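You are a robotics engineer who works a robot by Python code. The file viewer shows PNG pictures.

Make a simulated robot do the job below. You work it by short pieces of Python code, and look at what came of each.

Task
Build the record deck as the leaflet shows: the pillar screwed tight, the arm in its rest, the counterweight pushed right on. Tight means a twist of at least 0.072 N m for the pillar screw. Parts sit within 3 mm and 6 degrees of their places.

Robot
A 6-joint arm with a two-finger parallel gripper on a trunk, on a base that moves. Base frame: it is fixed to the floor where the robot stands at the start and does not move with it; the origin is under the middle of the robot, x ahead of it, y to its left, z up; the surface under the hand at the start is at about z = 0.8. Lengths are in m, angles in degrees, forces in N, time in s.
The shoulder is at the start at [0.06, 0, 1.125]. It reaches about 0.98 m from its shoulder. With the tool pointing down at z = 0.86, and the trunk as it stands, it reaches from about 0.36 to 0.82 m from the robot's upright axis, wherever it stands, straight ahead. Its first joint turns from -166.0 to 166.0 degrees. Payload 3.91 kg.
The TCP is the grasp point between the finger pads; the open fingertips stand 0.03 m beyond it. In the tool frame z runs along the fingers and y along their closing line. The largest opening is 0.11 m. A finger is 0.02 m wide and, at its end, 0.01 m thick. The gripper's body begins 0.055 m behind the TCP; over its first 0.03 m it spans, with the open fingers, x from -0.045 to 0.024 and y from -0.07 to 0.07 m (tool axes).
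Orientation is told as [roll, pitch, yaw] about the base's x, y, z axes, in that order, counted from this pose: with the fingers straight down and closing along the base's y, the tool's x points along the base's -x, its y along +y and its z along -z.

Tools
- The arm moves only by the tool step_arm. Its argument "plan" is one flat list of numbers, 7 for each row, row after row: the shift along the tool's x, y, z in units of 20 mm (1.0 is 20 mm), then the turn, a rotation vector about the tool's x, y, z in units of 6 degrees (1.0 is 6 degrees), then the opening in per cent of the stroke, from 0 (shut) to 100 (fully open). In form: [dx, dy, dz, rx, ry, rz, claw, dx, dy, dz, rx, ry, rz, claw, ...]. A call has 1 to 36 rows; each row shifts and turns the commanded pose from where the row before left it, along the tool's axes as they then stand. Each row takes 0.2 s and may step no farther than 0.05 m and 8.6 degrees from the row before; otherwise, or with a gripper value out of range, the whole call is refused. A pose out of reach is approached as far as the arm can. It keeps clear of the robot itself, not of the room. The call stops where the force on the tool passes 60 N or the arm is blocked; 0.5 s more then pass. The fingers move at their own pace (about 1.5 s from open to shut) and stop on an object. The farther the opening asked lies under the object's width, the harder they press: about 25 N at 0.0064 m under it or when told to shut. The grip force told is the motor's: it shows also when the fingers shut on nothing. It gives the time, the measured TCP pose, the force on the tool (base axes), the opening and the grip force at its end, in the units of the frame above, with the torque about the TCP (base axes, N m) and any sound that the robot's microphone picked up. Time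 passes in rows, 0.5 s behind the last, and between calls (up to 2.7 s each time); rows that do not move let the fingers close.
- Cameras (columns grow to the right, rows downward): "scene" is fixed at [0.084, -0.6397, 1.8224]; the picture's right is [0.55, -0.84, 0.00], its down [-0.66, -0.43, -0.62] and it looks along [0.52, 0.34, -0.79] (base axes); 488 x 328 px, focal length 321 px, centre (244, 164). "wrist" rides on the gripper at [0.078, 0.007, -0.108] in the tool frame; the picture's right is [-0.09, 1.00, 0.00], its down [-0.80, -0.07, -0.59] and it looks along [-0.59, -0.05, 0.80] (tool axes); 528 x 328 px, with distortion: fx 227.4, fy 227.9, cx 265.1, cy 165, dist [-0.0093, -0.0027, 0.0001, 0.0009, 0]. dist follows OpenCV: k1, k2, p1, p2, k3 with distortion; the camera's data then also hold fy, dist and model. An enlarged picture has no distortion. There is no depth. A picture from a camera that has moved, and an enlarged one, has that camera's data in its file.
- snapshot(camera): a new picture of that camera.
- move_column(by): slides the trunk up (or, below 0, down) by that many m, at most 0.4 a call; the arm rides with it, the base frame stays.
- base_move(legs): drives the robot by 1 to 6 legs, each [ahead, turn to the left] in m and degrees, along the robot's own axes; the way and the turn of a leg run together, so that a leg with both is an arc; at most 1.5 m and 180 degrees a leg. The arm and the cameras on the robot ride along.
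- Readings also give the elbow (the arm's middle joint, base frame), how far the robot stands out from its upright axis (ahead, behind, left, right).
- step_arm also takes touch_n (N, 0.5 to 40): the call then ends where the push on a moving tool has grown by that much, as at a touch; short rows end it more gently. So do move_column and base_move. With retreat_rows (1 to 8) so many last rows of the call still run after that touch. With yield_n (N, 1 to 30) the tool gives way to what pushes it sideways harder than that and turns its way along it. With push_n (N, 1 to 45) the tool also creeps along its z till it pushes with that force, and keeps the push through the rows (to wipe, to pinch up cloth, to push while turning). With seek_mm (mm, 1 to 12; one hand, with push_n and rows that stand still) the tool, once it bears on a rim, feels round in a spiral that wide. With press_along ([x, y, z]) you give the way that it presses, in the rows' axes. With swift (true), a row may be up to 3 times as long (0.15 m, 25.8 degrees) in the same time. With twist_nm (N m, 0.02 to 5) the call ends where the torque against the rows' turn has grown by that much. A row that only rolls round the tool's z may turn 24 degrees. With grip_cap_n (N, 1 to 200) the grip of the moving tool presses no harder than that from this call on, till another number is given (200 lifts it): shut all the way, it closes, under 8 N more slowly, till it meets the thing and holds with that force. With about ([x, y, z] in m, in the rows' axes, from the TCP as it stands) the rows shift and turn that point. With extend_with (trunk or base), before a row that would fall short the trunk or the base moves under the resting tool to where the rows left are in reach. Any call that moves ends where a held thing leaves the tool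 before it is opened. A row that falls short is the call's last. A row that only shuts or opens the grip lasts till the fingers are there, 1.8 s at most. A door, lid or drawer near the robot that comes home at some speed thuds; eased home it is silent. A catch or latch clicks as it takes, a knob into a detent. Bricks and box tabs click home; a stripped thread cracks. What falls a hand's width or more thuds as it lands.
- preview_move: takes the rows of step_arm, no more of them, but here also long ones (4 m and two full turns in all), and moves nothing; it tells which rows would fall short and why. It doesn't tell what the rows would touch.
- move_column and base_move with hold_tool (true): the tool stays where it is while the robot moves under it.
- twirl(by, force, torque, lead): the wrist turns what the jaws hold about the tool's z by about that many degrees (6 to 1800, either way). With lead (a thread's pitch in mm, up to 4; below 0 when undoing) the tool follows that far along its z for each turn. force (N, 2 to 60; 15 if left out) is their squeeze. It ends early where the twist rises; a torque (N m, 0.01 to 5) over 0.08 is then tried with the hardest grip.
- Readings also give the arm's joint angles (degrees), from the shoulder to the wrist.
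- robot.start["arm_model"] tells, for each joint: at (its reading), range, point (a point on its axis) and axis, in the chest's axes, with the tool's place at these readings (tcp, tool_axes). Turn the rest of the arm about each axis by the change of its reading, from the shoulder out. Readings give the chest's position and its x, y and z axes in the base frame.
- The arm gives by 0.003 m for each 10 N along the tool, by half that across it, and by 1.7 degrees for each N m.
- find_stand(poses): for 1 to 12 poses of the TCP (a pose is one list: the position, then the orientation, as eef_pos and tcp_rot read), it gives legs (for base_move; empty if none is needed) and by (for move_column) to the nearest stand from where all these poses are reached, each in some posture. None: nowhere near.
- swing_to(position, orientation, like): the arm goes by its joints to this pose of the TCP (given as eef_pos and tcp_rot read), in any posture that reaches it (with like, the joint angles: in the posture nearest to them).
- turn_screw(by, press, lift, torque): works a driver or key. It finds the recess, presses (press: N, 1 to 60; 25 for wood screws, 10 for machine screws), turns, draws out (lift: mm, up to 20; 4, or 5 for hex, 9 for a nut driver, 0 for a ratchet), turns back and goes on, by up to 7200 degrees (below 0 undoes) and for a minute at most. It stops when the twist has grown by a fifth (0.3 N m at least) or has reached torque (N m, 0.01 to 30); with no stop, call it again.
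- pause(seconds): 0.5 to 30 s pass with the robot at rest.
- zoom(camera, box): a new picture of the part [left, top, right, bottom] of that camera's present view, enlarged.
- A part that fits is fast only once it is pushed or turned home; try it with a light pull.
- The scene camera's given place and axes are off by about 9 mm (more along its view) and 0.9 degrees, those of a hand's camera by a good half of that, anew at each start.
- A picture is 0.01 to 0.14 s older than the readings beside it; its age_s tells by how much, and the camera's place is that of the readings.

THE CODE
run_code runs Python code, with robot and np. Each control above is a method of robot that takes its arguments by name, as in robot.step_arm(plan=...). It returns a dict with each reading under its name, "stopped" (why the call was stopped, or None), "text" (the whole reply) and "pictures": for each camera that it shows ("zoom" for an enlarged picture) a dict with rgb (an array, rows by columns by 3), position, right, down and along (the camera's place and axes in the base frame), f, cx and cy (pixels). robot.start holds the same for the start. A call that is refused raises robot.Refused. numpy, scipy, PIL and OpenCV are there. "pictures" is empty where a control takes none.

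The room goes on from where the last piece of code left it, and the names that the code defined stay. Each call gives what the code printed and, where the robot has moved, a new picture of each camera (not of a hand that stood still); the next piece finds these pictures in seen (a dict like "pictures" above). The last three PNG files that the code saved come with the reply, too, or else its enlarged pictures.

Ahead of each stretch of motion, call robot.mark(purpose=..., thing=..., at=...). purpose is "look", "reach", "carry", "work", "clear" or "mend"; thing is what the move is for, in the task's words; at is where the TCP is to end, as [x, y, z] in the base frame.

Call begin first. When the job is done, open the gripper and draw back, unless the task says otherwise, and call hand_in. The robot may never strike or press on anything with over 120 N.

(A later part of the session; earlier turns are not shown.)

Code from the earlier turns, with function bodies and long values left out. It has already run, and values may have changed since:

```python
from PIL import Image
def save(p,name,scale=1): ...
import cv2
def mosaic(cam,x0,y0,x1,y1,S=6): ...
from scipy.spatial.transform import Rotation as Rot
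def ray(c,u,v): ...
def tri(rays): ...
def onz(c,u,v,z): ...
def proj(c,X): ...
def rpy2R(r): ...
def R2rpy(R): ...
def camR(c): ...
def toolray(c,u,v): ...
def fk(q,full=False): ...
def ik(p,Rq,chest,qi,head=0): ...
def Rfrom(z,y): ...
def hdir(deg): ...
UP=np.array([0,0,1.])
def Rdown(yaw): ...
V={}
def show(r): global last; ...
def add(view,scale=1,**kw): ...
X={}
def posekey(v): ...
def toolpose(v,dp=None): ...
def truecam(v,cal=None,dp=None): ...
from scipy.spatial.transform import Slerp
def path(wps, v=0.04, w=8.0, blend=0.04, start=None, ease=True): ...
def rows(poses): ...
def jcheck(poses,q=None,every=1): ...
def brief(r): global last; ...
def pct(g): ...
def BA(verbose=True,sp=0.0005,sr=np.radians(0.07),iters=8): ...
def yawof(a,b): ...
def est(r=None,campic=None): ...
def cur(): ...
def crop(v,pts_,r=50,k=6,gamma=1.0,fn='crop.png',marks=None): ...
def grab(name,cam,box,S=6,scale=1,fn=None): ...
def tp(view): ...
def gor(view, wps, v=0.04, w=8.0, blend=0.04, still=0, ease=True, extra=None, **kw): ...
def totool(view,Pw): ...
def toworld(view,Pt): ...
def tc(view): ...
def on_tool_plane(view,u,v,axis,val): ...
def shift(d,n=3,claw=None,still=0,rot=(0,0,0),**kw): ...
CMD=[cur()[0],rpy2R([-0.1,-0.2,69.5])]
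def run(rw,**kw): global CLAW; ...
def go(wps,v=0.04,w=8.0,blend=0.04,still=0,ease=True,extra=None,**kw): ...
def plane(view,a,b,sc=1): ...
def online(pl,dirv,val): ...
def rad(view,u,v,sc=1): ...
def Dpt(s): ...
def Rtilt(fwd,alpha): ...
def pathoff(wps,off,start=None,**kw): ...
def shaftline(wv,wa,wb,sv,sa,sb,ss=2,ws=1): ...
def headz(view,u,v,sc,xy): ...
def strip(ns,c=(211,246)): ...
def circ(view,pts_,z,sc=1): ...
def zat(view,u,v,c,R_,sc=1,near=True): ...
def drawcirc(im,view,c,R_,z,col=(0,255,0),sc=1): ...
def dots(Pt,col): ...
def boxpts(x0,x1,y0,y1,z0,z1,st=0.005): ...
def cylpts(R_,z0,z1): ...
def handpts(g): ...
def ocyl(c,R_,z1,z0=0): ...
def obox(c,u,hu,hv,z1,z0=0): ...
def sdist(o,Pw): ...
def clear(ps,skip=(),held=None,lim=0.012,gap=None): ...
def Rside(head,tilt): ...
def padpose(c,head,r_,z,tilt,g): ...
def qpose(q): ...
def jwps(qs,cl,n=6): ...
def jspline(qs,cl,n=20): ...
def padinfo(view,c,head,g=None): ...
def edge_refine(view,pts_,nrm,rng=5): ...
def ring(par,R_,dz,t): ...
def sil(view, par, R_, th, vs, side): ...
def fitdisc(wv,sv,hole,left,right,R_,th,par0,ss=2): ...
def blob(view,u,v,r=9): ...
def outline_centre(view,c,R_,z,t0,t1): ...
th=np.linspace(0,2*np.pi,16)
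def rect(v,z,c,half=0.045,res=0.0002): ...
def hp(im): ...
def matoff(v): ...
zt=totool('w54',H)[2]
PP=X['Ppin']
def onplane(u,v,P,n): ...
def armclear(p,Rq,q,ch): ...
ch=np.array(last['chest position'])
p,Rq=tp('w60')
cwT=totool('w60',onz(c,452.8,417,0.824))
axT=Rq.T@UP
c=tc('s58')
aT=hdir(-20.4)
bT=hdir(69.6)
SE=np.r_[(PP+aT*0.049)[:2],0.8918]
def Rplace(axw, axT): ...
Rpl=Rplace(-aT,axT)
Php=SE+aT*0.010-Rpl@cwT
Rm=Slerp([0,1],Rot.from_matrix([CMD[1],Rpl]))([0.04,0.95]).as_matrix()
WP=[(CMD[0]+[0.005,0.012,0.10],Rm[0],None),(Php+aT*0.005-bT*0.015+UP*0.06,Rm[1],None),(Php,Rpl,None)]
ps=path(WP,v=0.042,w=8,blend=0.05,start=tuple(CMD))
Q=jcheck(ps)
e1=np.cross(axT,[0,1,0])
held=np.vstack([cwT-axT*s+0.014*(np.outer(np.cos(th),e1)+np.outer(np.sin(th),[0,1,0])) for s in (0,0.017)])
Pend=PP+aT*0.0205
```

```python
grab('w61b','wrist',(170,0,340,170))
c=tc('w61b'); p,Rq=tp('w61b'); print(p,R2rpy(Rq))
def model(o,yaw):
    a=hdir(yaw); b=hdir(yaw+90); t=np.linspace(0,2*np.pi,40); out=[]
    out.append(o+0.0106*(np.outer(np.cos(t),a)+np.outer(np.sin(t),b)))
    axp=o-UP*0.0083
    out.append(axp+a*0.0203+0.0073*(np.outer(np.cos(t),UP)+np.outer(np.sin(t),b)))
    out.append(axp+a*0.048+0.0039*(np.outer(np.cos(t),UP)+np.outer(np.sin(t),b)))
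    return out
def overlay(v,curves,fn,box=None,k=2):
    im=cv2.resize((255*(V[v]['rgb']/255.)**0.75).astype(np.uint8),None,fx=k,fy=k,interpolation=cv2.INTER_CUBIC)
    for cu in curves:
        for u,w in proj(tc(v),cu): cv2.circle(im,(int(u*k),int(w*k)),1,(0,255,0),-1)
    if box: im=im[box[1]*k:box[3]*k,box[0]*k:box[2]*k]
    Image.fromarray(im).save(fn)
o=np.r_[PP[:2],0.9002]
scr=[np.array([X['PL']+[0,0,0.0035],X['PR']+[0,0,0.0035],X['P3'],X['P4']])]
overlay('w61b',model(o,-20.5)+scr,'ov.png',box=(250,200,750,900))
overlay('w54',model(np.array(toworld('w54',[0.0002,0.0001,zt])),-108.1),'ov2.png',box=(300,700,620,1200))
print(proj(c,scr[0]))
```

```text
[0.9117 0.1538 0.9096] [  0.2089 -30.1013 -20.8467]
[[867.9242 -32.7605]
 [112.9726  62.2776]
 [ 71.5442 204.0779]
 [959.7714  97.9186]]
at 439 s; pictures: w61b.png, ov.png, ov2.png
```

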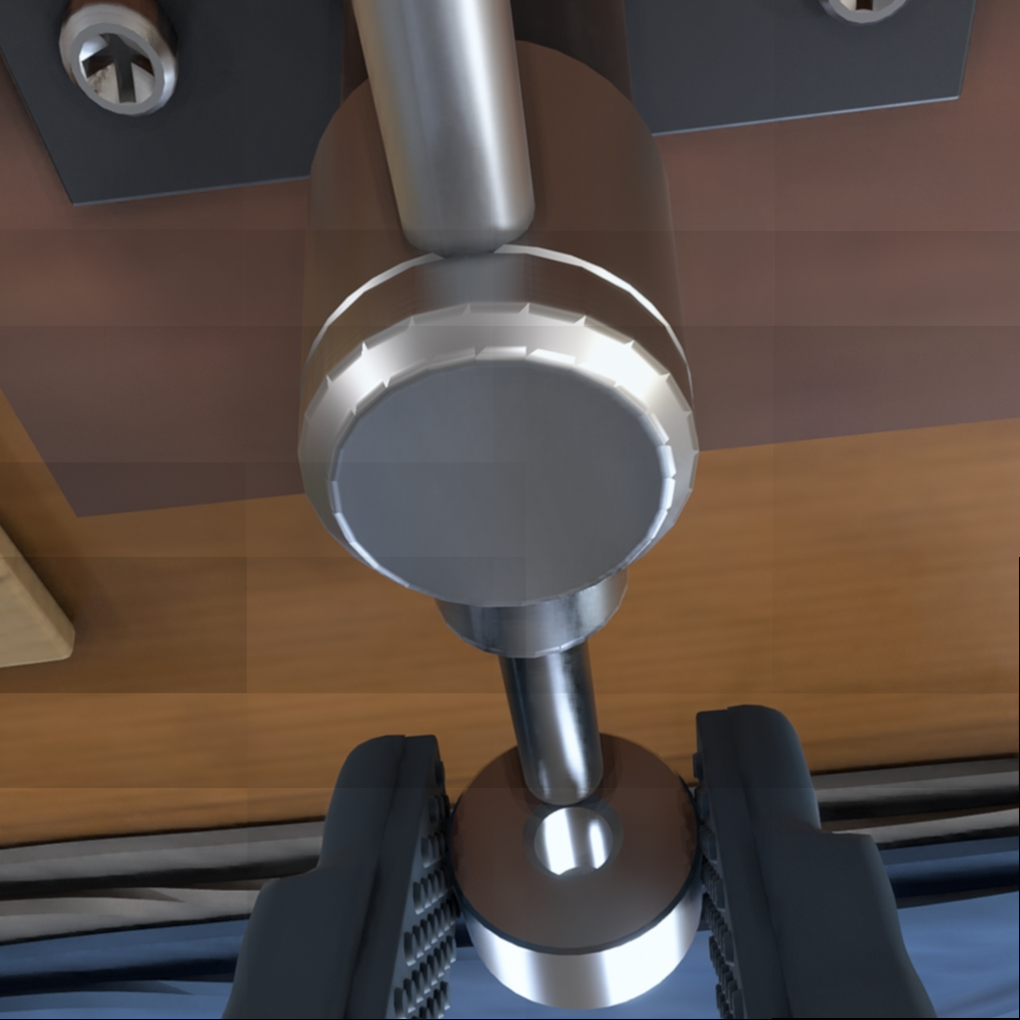

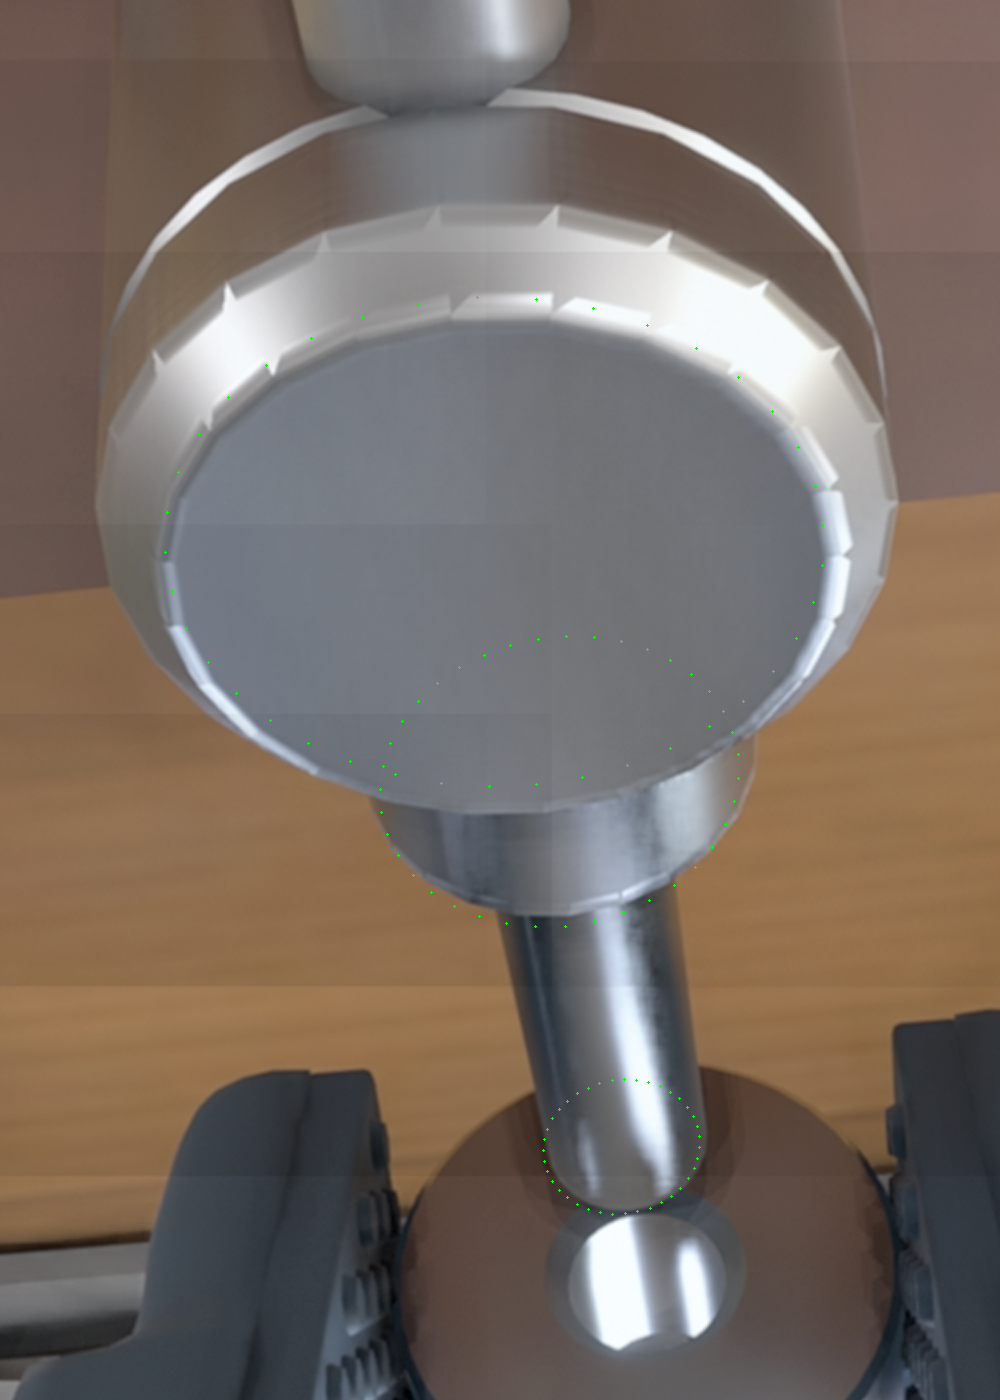

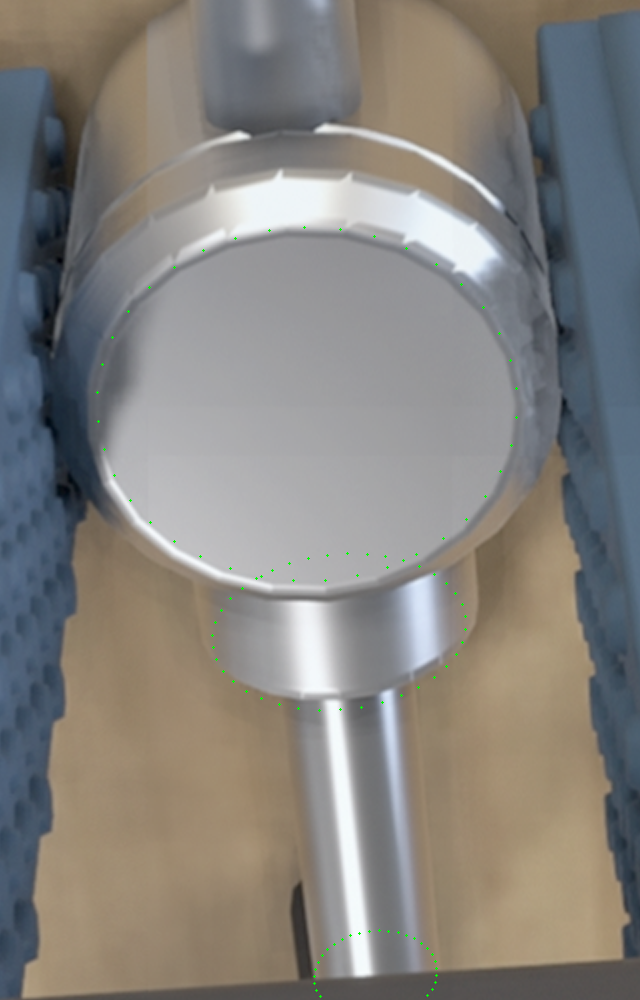

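```python
aT=hdir(-20.5); bT=hdir(69.5)
O=np.r_[PP[:2],0.8920]+bT*0.00025
cur_=toworld('w61b',cwT); print('now',np.round([(cur_-O)@aT*1e3,(cur_-O)@bT*1e3,(cur_-O)[2]*1e3],2))
Rpl=Rplace(-aT,np.array([axT[0],0,axT[2]])/np.hypot(axT[0],axT[2])); print(R2rpy(Rpl),R2rpy(CMD[1]),CMD[0]-p)
CMD[0]=p.copy(); CMD[1]=Rot.from_matrix([Rq,CMD[1]]).mean().as_matrix()
robot.mark(purpose="work",thing="push the counterweight right on",at=[float(x) for x in O+aT*0.020-Rpl@cwT])
ps=path([(O+aT*0.053-Rpl@cwT,Rpl,None)],v=0.003,start=tuple(CMD),ease=False)
ps+=path([(O+aT*0.017-Rpl@cwT,Rpl,None)],v=0.0025,start=ps[-1][:2],ease=False)[1:]
r=run(rows(ps),touch_n=7)
grab('w62','wrist',(170,0,340,200))
grab('s62','scene',(140,60,215,135),scale=2)
cur_=toworld('w62',cwT); print('now',np.round([(cur_-O)@aT*1e3,(cur_-O)@bT*1e3,(cur_-O)[2]*1e3],2))
```

```text
now [61.01 -0.15 -0.19]
[  0.     -30.0751 -20.5   ] [  0.0418 -30.0804 -20.6253] [-0.0011  0.0004 -0.    ]
time_s: 443.6 | eef_pos: [0.8731, 0.1684, 0.9092] | tcp_rot: [0.2, -30.4, -20.9] | wrist_force: [3.3, -1.5, -0.5] | ft_torque: [-0.01, -0.08, -0.01] | finger_gap: 0.0273 | grip_force: 24.6 | joint angles: [-21.6, 36.5, 0.0, 99.1, -45.4, 28.4, 79.9] | joints allow a turn about the tool's z of: [90.0, -250.0] | stopped in row 18: the force on the tool changed by as much as was asked; the commanded pose now lies on the row's line, as far along as the tool got
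   meas-cmd mm [ 2.4 -1.1 -0. ] deg [ 0.05 -0.37 -0.24]
now [19.73 -0.17  0.05]
at 444 s; pictures: scene, wrist, w62.png, s62.png
```

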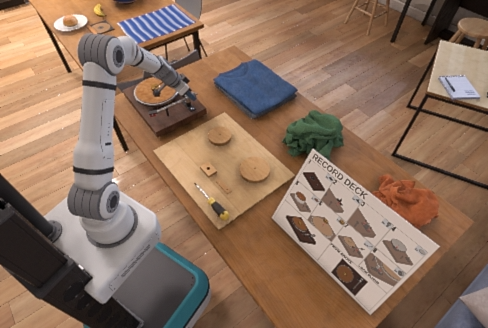

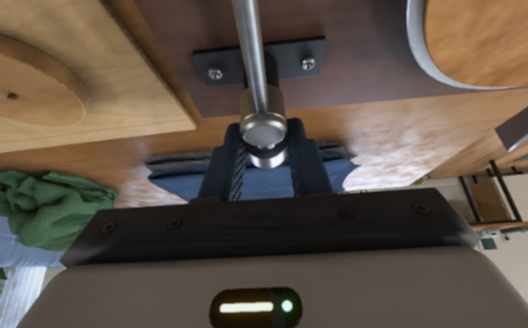

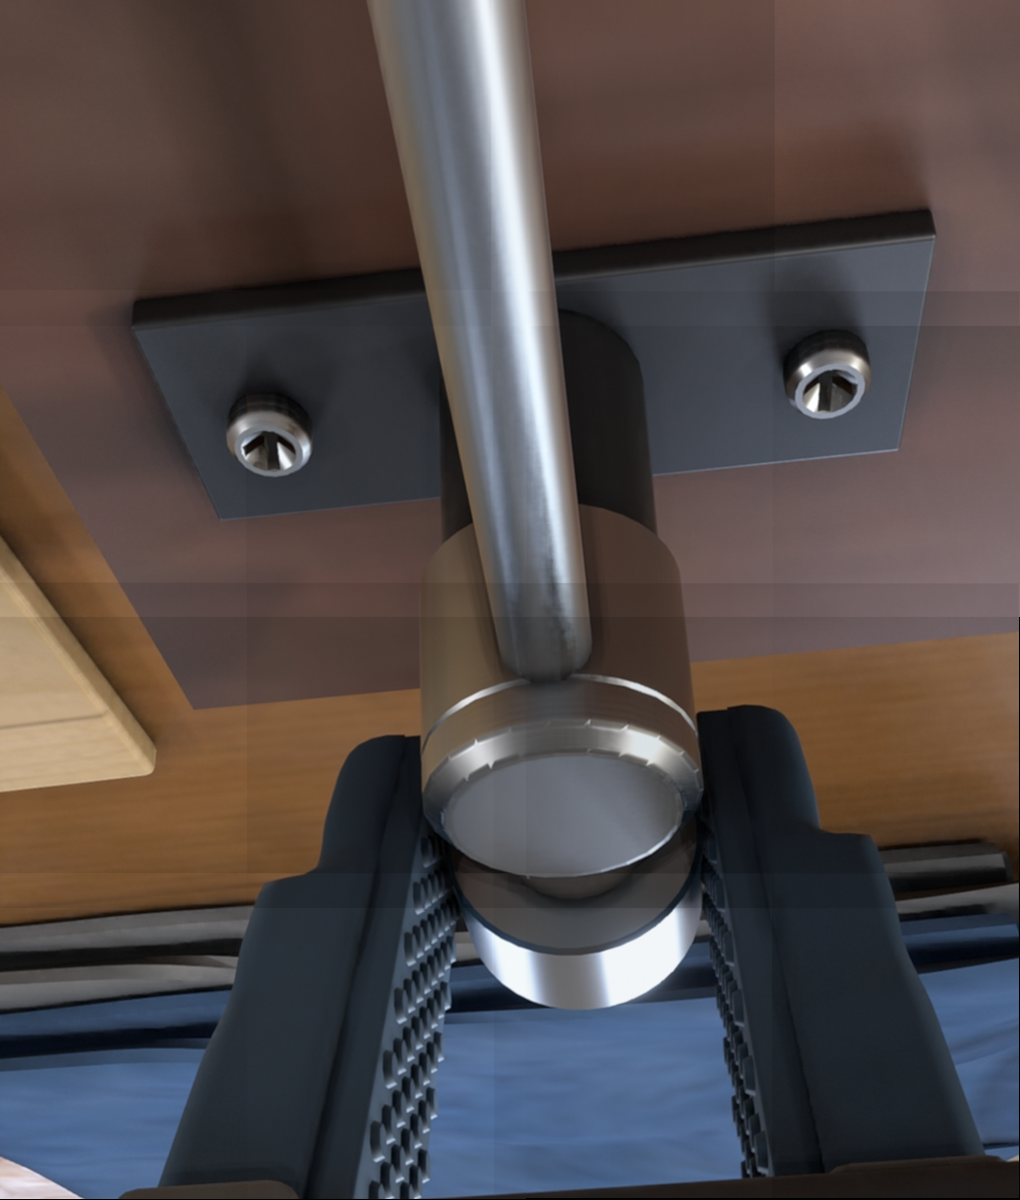

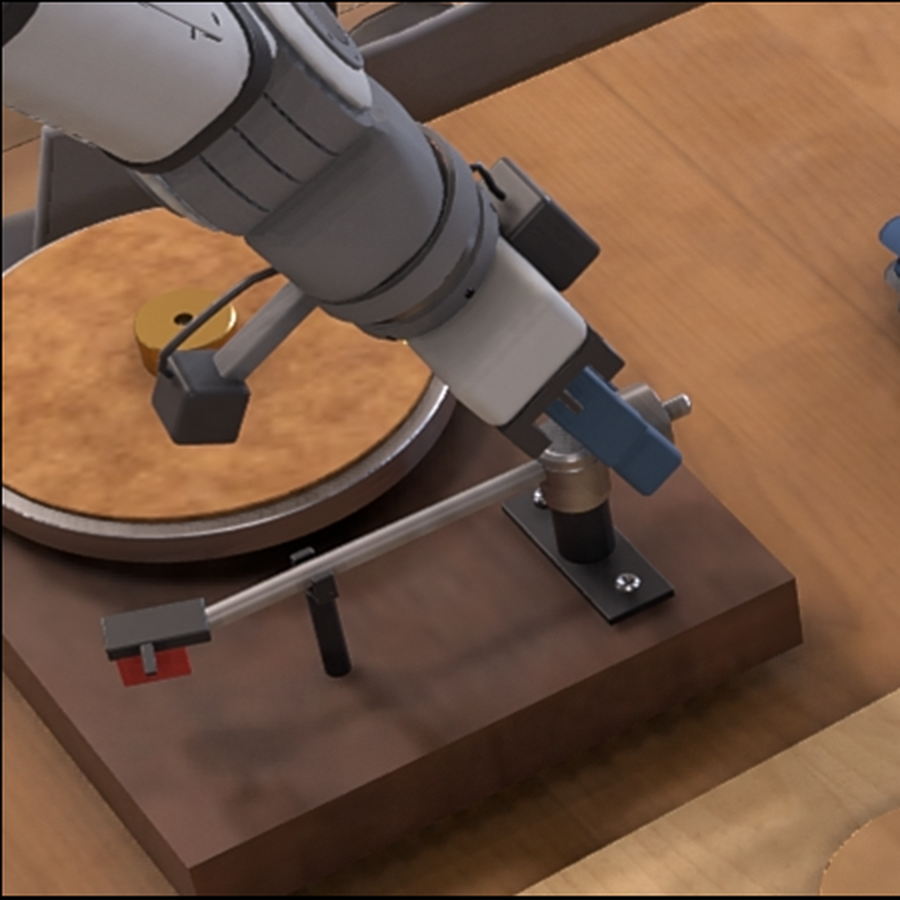

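```python
print(last['text'])
t=np.linspace(0,2*np.pi,60); e1=np.cross(axT,[0,1,0]); p,Rq=tp('w62')
circ=lambda s,R_: p+(cwT+axT*s+R_*(np.outer(np.cos(t),e1)+np.outer(np.sin(t),[0,1,0])))@Rq.T
overlay('w62',[circ(0,0.0075),circ(0,0.0131),circ(0.003,0.0075)],'ov.png',box=(430,780,730,1030),k=4)
crop('lf',[(490,570)],r=40,k=10,fn='crop.png')
for k,uv in dict(P2=(132,326),P1=(935,236),P4=(899,450),P3=(220,519)).items(): print(k,proj(tc('w62'),X[k]),uv)
```

```text
time_s: 443.6
eef_pos: [0.8731, 0.1684, 0.9092]
tcp_rot: [0.2, -30.4, -20.9]
wrist_force: [3.3, -1.5, -0.5]
ft_torque: [-0.01, -0.08, -0.01]
finger_gap: 0.0273
grip_force: 24.6
joint angles: [-21.6, 36.5, 0.0, 99.1, -45.4, 28.4, 79.9]
elbow: [0.5077, 0.0984, 1.3238]
joints allow a turn about the tool's z of: [90.0, -250.0]
trunk travel left (down, up): [-0.451, 0.159]
robot x, y, heading: [0.1985, 0.0006, -0.1]
stands out: [0.703, 0.26, 0.263, 0.263]
chest position: [0.2001, 0.0002, 1.0261]
chest axes: [[1.0, 0.0, -0.0005], [0.0, 1.0, 0.0], [0.0005, 0.0, 1.0]]
stopped in row 18: the force on the tool changed by as much as was asked; the commanded pose now lies on the row's line, as far along as the tool got
P2 [127.7608 327.845 ] (132, 326)
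P1 [932.5589 236.931 ] (935, 236)
P4 [896.9088 450.6968] (899, 450)
P3 [217.3775 521.1853] (220, 519)
at 444 s; pictures: ov.png, crop.png
```

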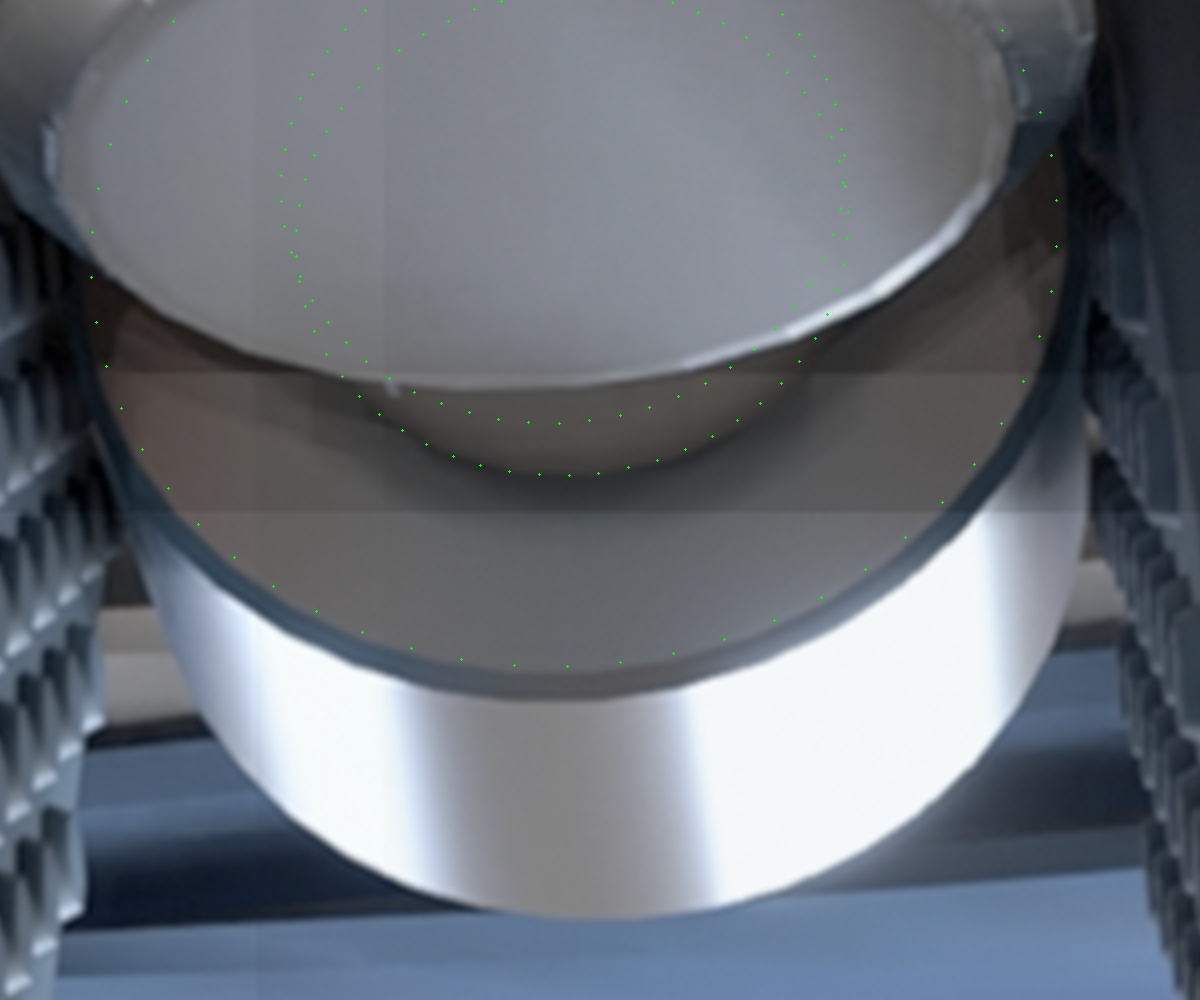

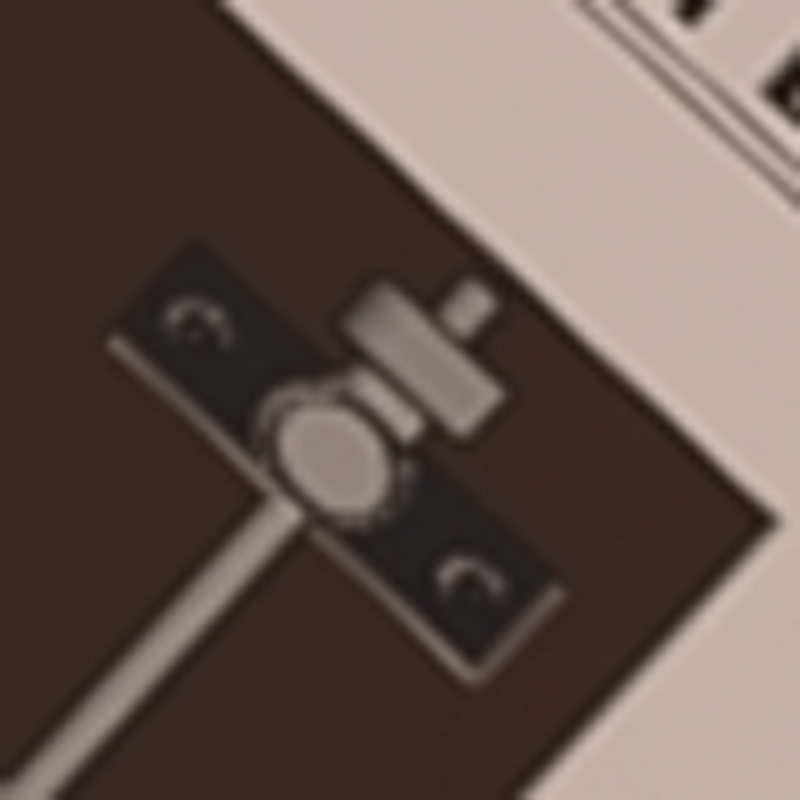

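```python
p0=CMD[0].copy(); pe=p0+UP*0.13-aT*0.07
robot.mark(purpose="clear",thing="counterweight",at=[float(x) for x in pe])
r=run([[0]*6+[42]])
r=go([(p0+UP*0.05-aT*0.005,None,42),(pe,None,60)],v=0.03,blend=0.03)
grab('w63','wrist',(140,0,400,205),S=4)
grab('s63','scene',(115,60,215,135),scale=2)
```

```text
time_s: 444.4 | eef_pos: [0.8728, 0.1674, 0.9097] | tcp_rot: [-0.3, -30.1, -20.5] | wrist_force: [0.3, -0.4, 0.7] | mean force: [1.05, -0.17, -0.15] | ft_torque: [0.01, -0.01, 0.0] | finger_gap: 0.0461 | grip_force: 0.0 | joint angles: [-21.6, 36.6, 0.0, 98.8, -44.7, 28.9, 79.1] | joints allow a turn about the tool's z of: [90.0, -250.0]
   meas-cmd mm [-0.2 -0.6  0.4] deg [-0.21  0.09 -0.15]
time_s: 446.9 | eef_pos: [0.8071, 0.1917, 1.0406] | tcp_rot: [0.0, -29.9, -20.6] | wrist_force: [0.8, -0.5, -0.1] | ft_torque: [0.01, 0.02, -0.04] | finger_gap: 0.0662 | grip_force: 0.1 | joint angles: [-26.8, 20.4, 0.0, 102.5, -34.0, 41.0, 70.3] | joints allow a turn about the tool's z of: [100.0, -240.0]
   meas-cmd mm [-0.2 -0.6  1. ] deg [ 0.11  0.2  -0.02]
at 447 s; pictures: scene, wrist, w63.png, s63.png
```

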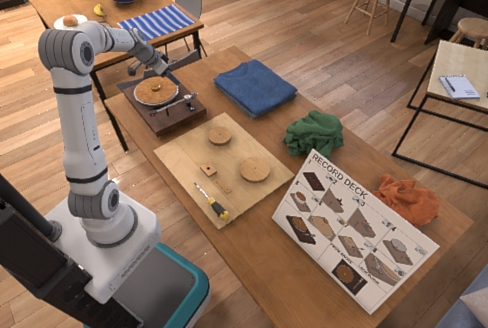

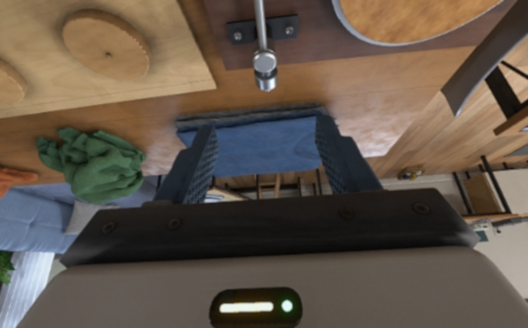

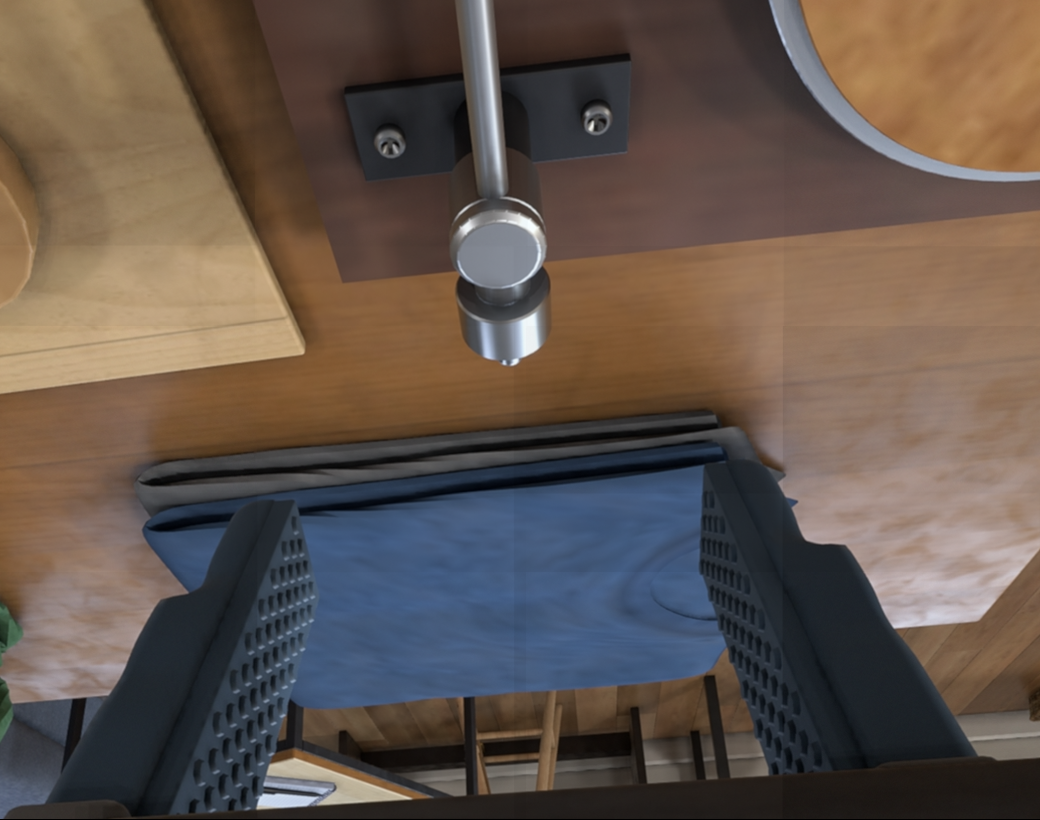

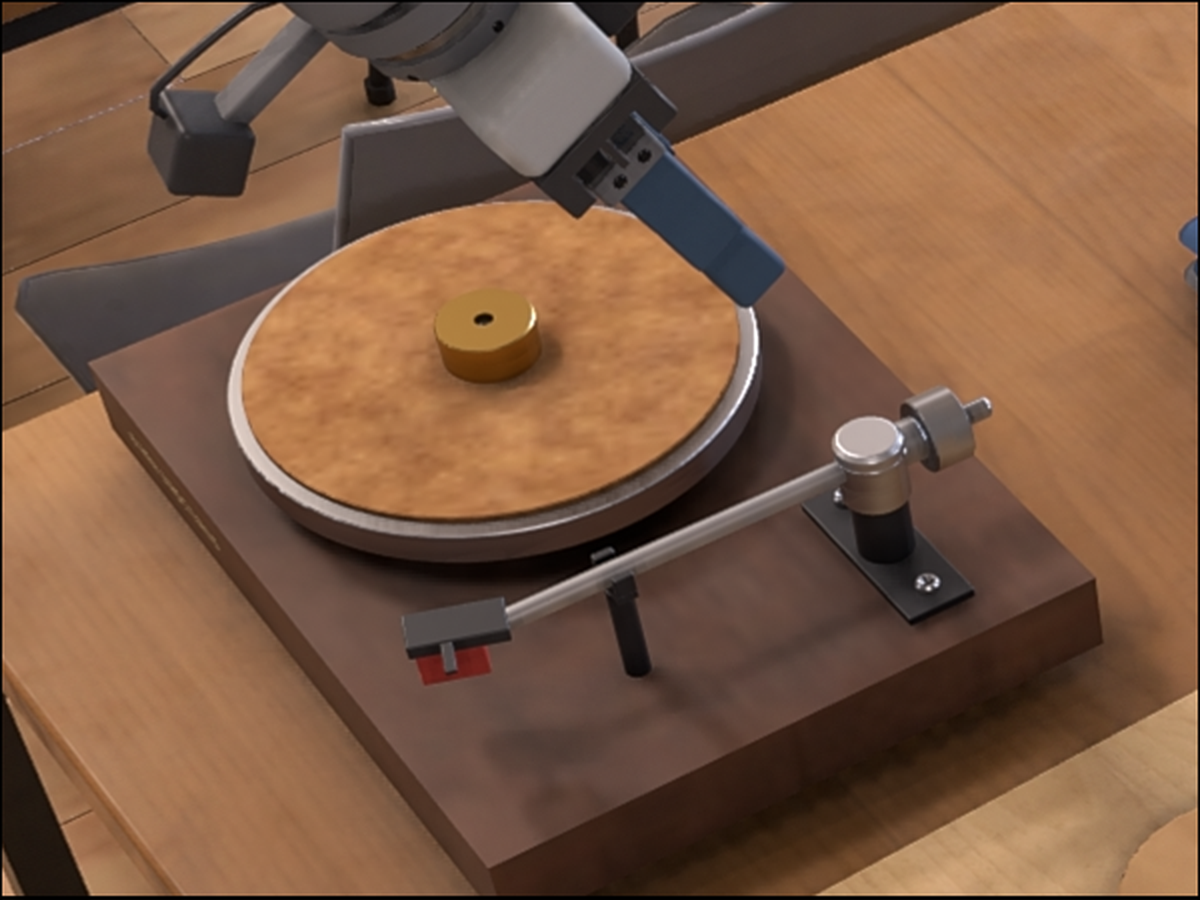

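```python
r=robot.pause(seconds=3); brief(r)
grab('w64','wrist',(235,30,300,100)); grab('s64','scene',(170,85,205,115))
t=np.linspace(0,2*np.pi,48)
def ring(s,R_,O_=O): return O_+aT*s+R_*(np.outer(np.cos(t),UP)+np.outer(np.sin(t),bT))
cs=[ring(0.0198,0.0075),ring(0.0206,0.014),ring(0.036,0.014),ring(0.048,0.004)]
overlay('w64',cs,'a.png',k=2); overlay('s64',cs,'b.png',k=5)
a_=Image.open('a.png'); b_=Image.open('b.png'); im=Image.new('RGB',(a_.width+b_.width,max(a_.height,b_.height))); im.paste(a_,(0,0)); im.paste(b_,(a_.width,0)); im.save('ab.png')
s0=robot.start['pictures']['scene']['rgb']; s1=robot.snapshot(camera='scene')['pictures']['scene']['rgb']
Image.fromarray(np.vstack([s0,s1])).resize((976,1312),Image.BICUBIC).save('cmp.png')
grab('s65','scene',(150,135,260,230),scale=1)
```

```text
time_s: 449.9 | eef_pos: [0.8072, 0.192, 1.0404] | tcp_rot: [0.0, -29.9, -20.6] | wrist_force: [-0.3, -0.2, -0.4] | mean force: [0.12, -0.16, 0.06] | ft_torque: [0.02, -0.02, -0.02] | finger_gap: 0.0662 | grip_force: 0.0 | joint angles: [-26.8, 20.5, 0.0, 102.5, -34.0, 41.0, 70.3]
at 450 s; pictures: scene, wrist, ab.png, cmp.png, s65.png
```

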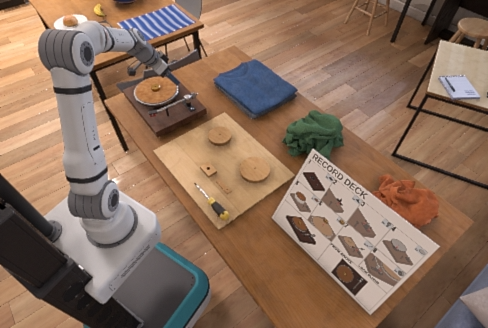

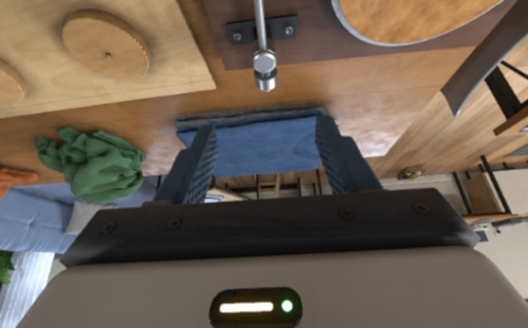

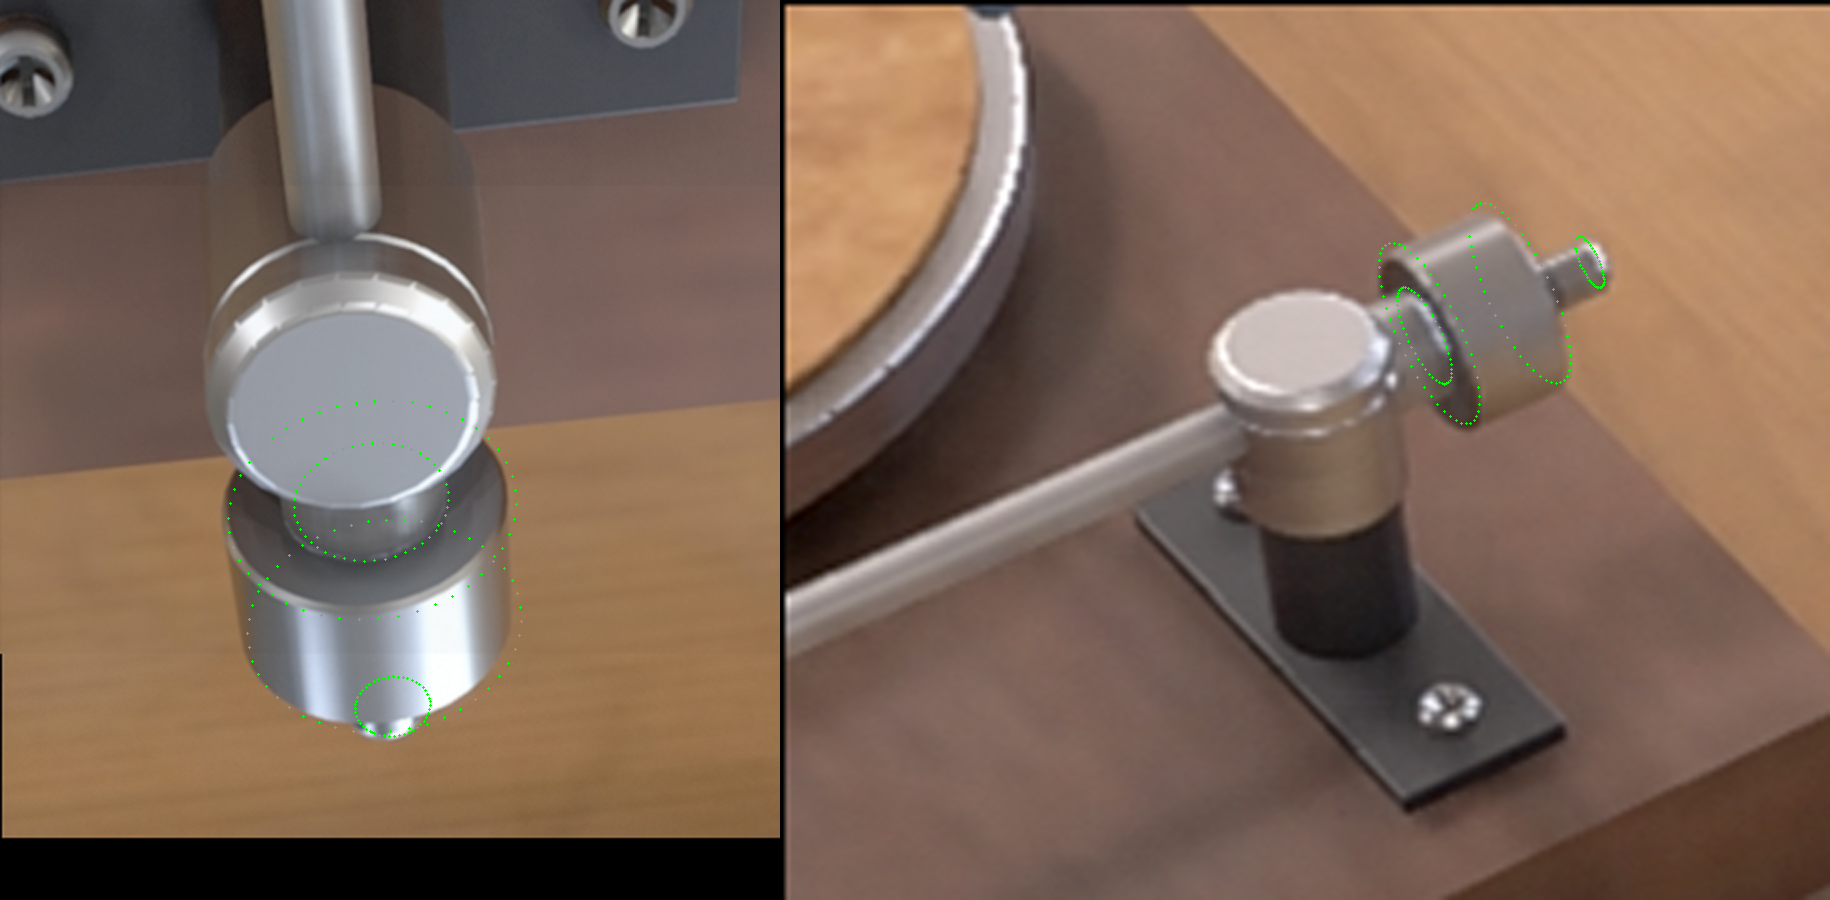

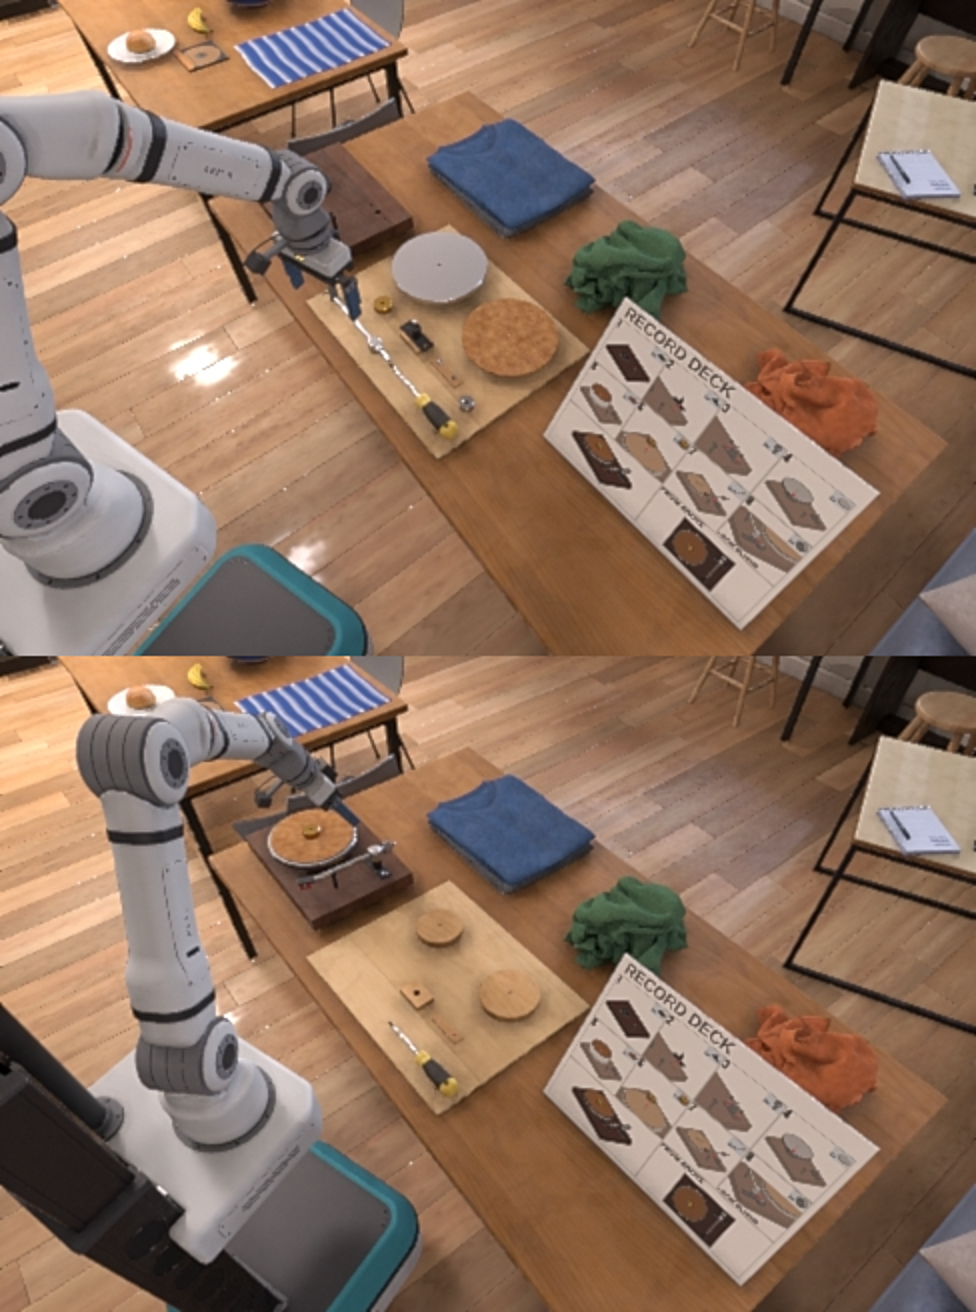

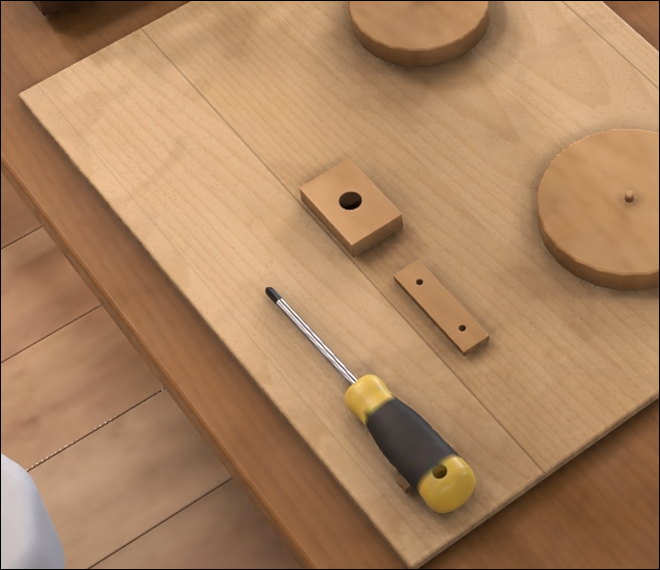

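Request:
hand_in()

```text
Handed in.
```

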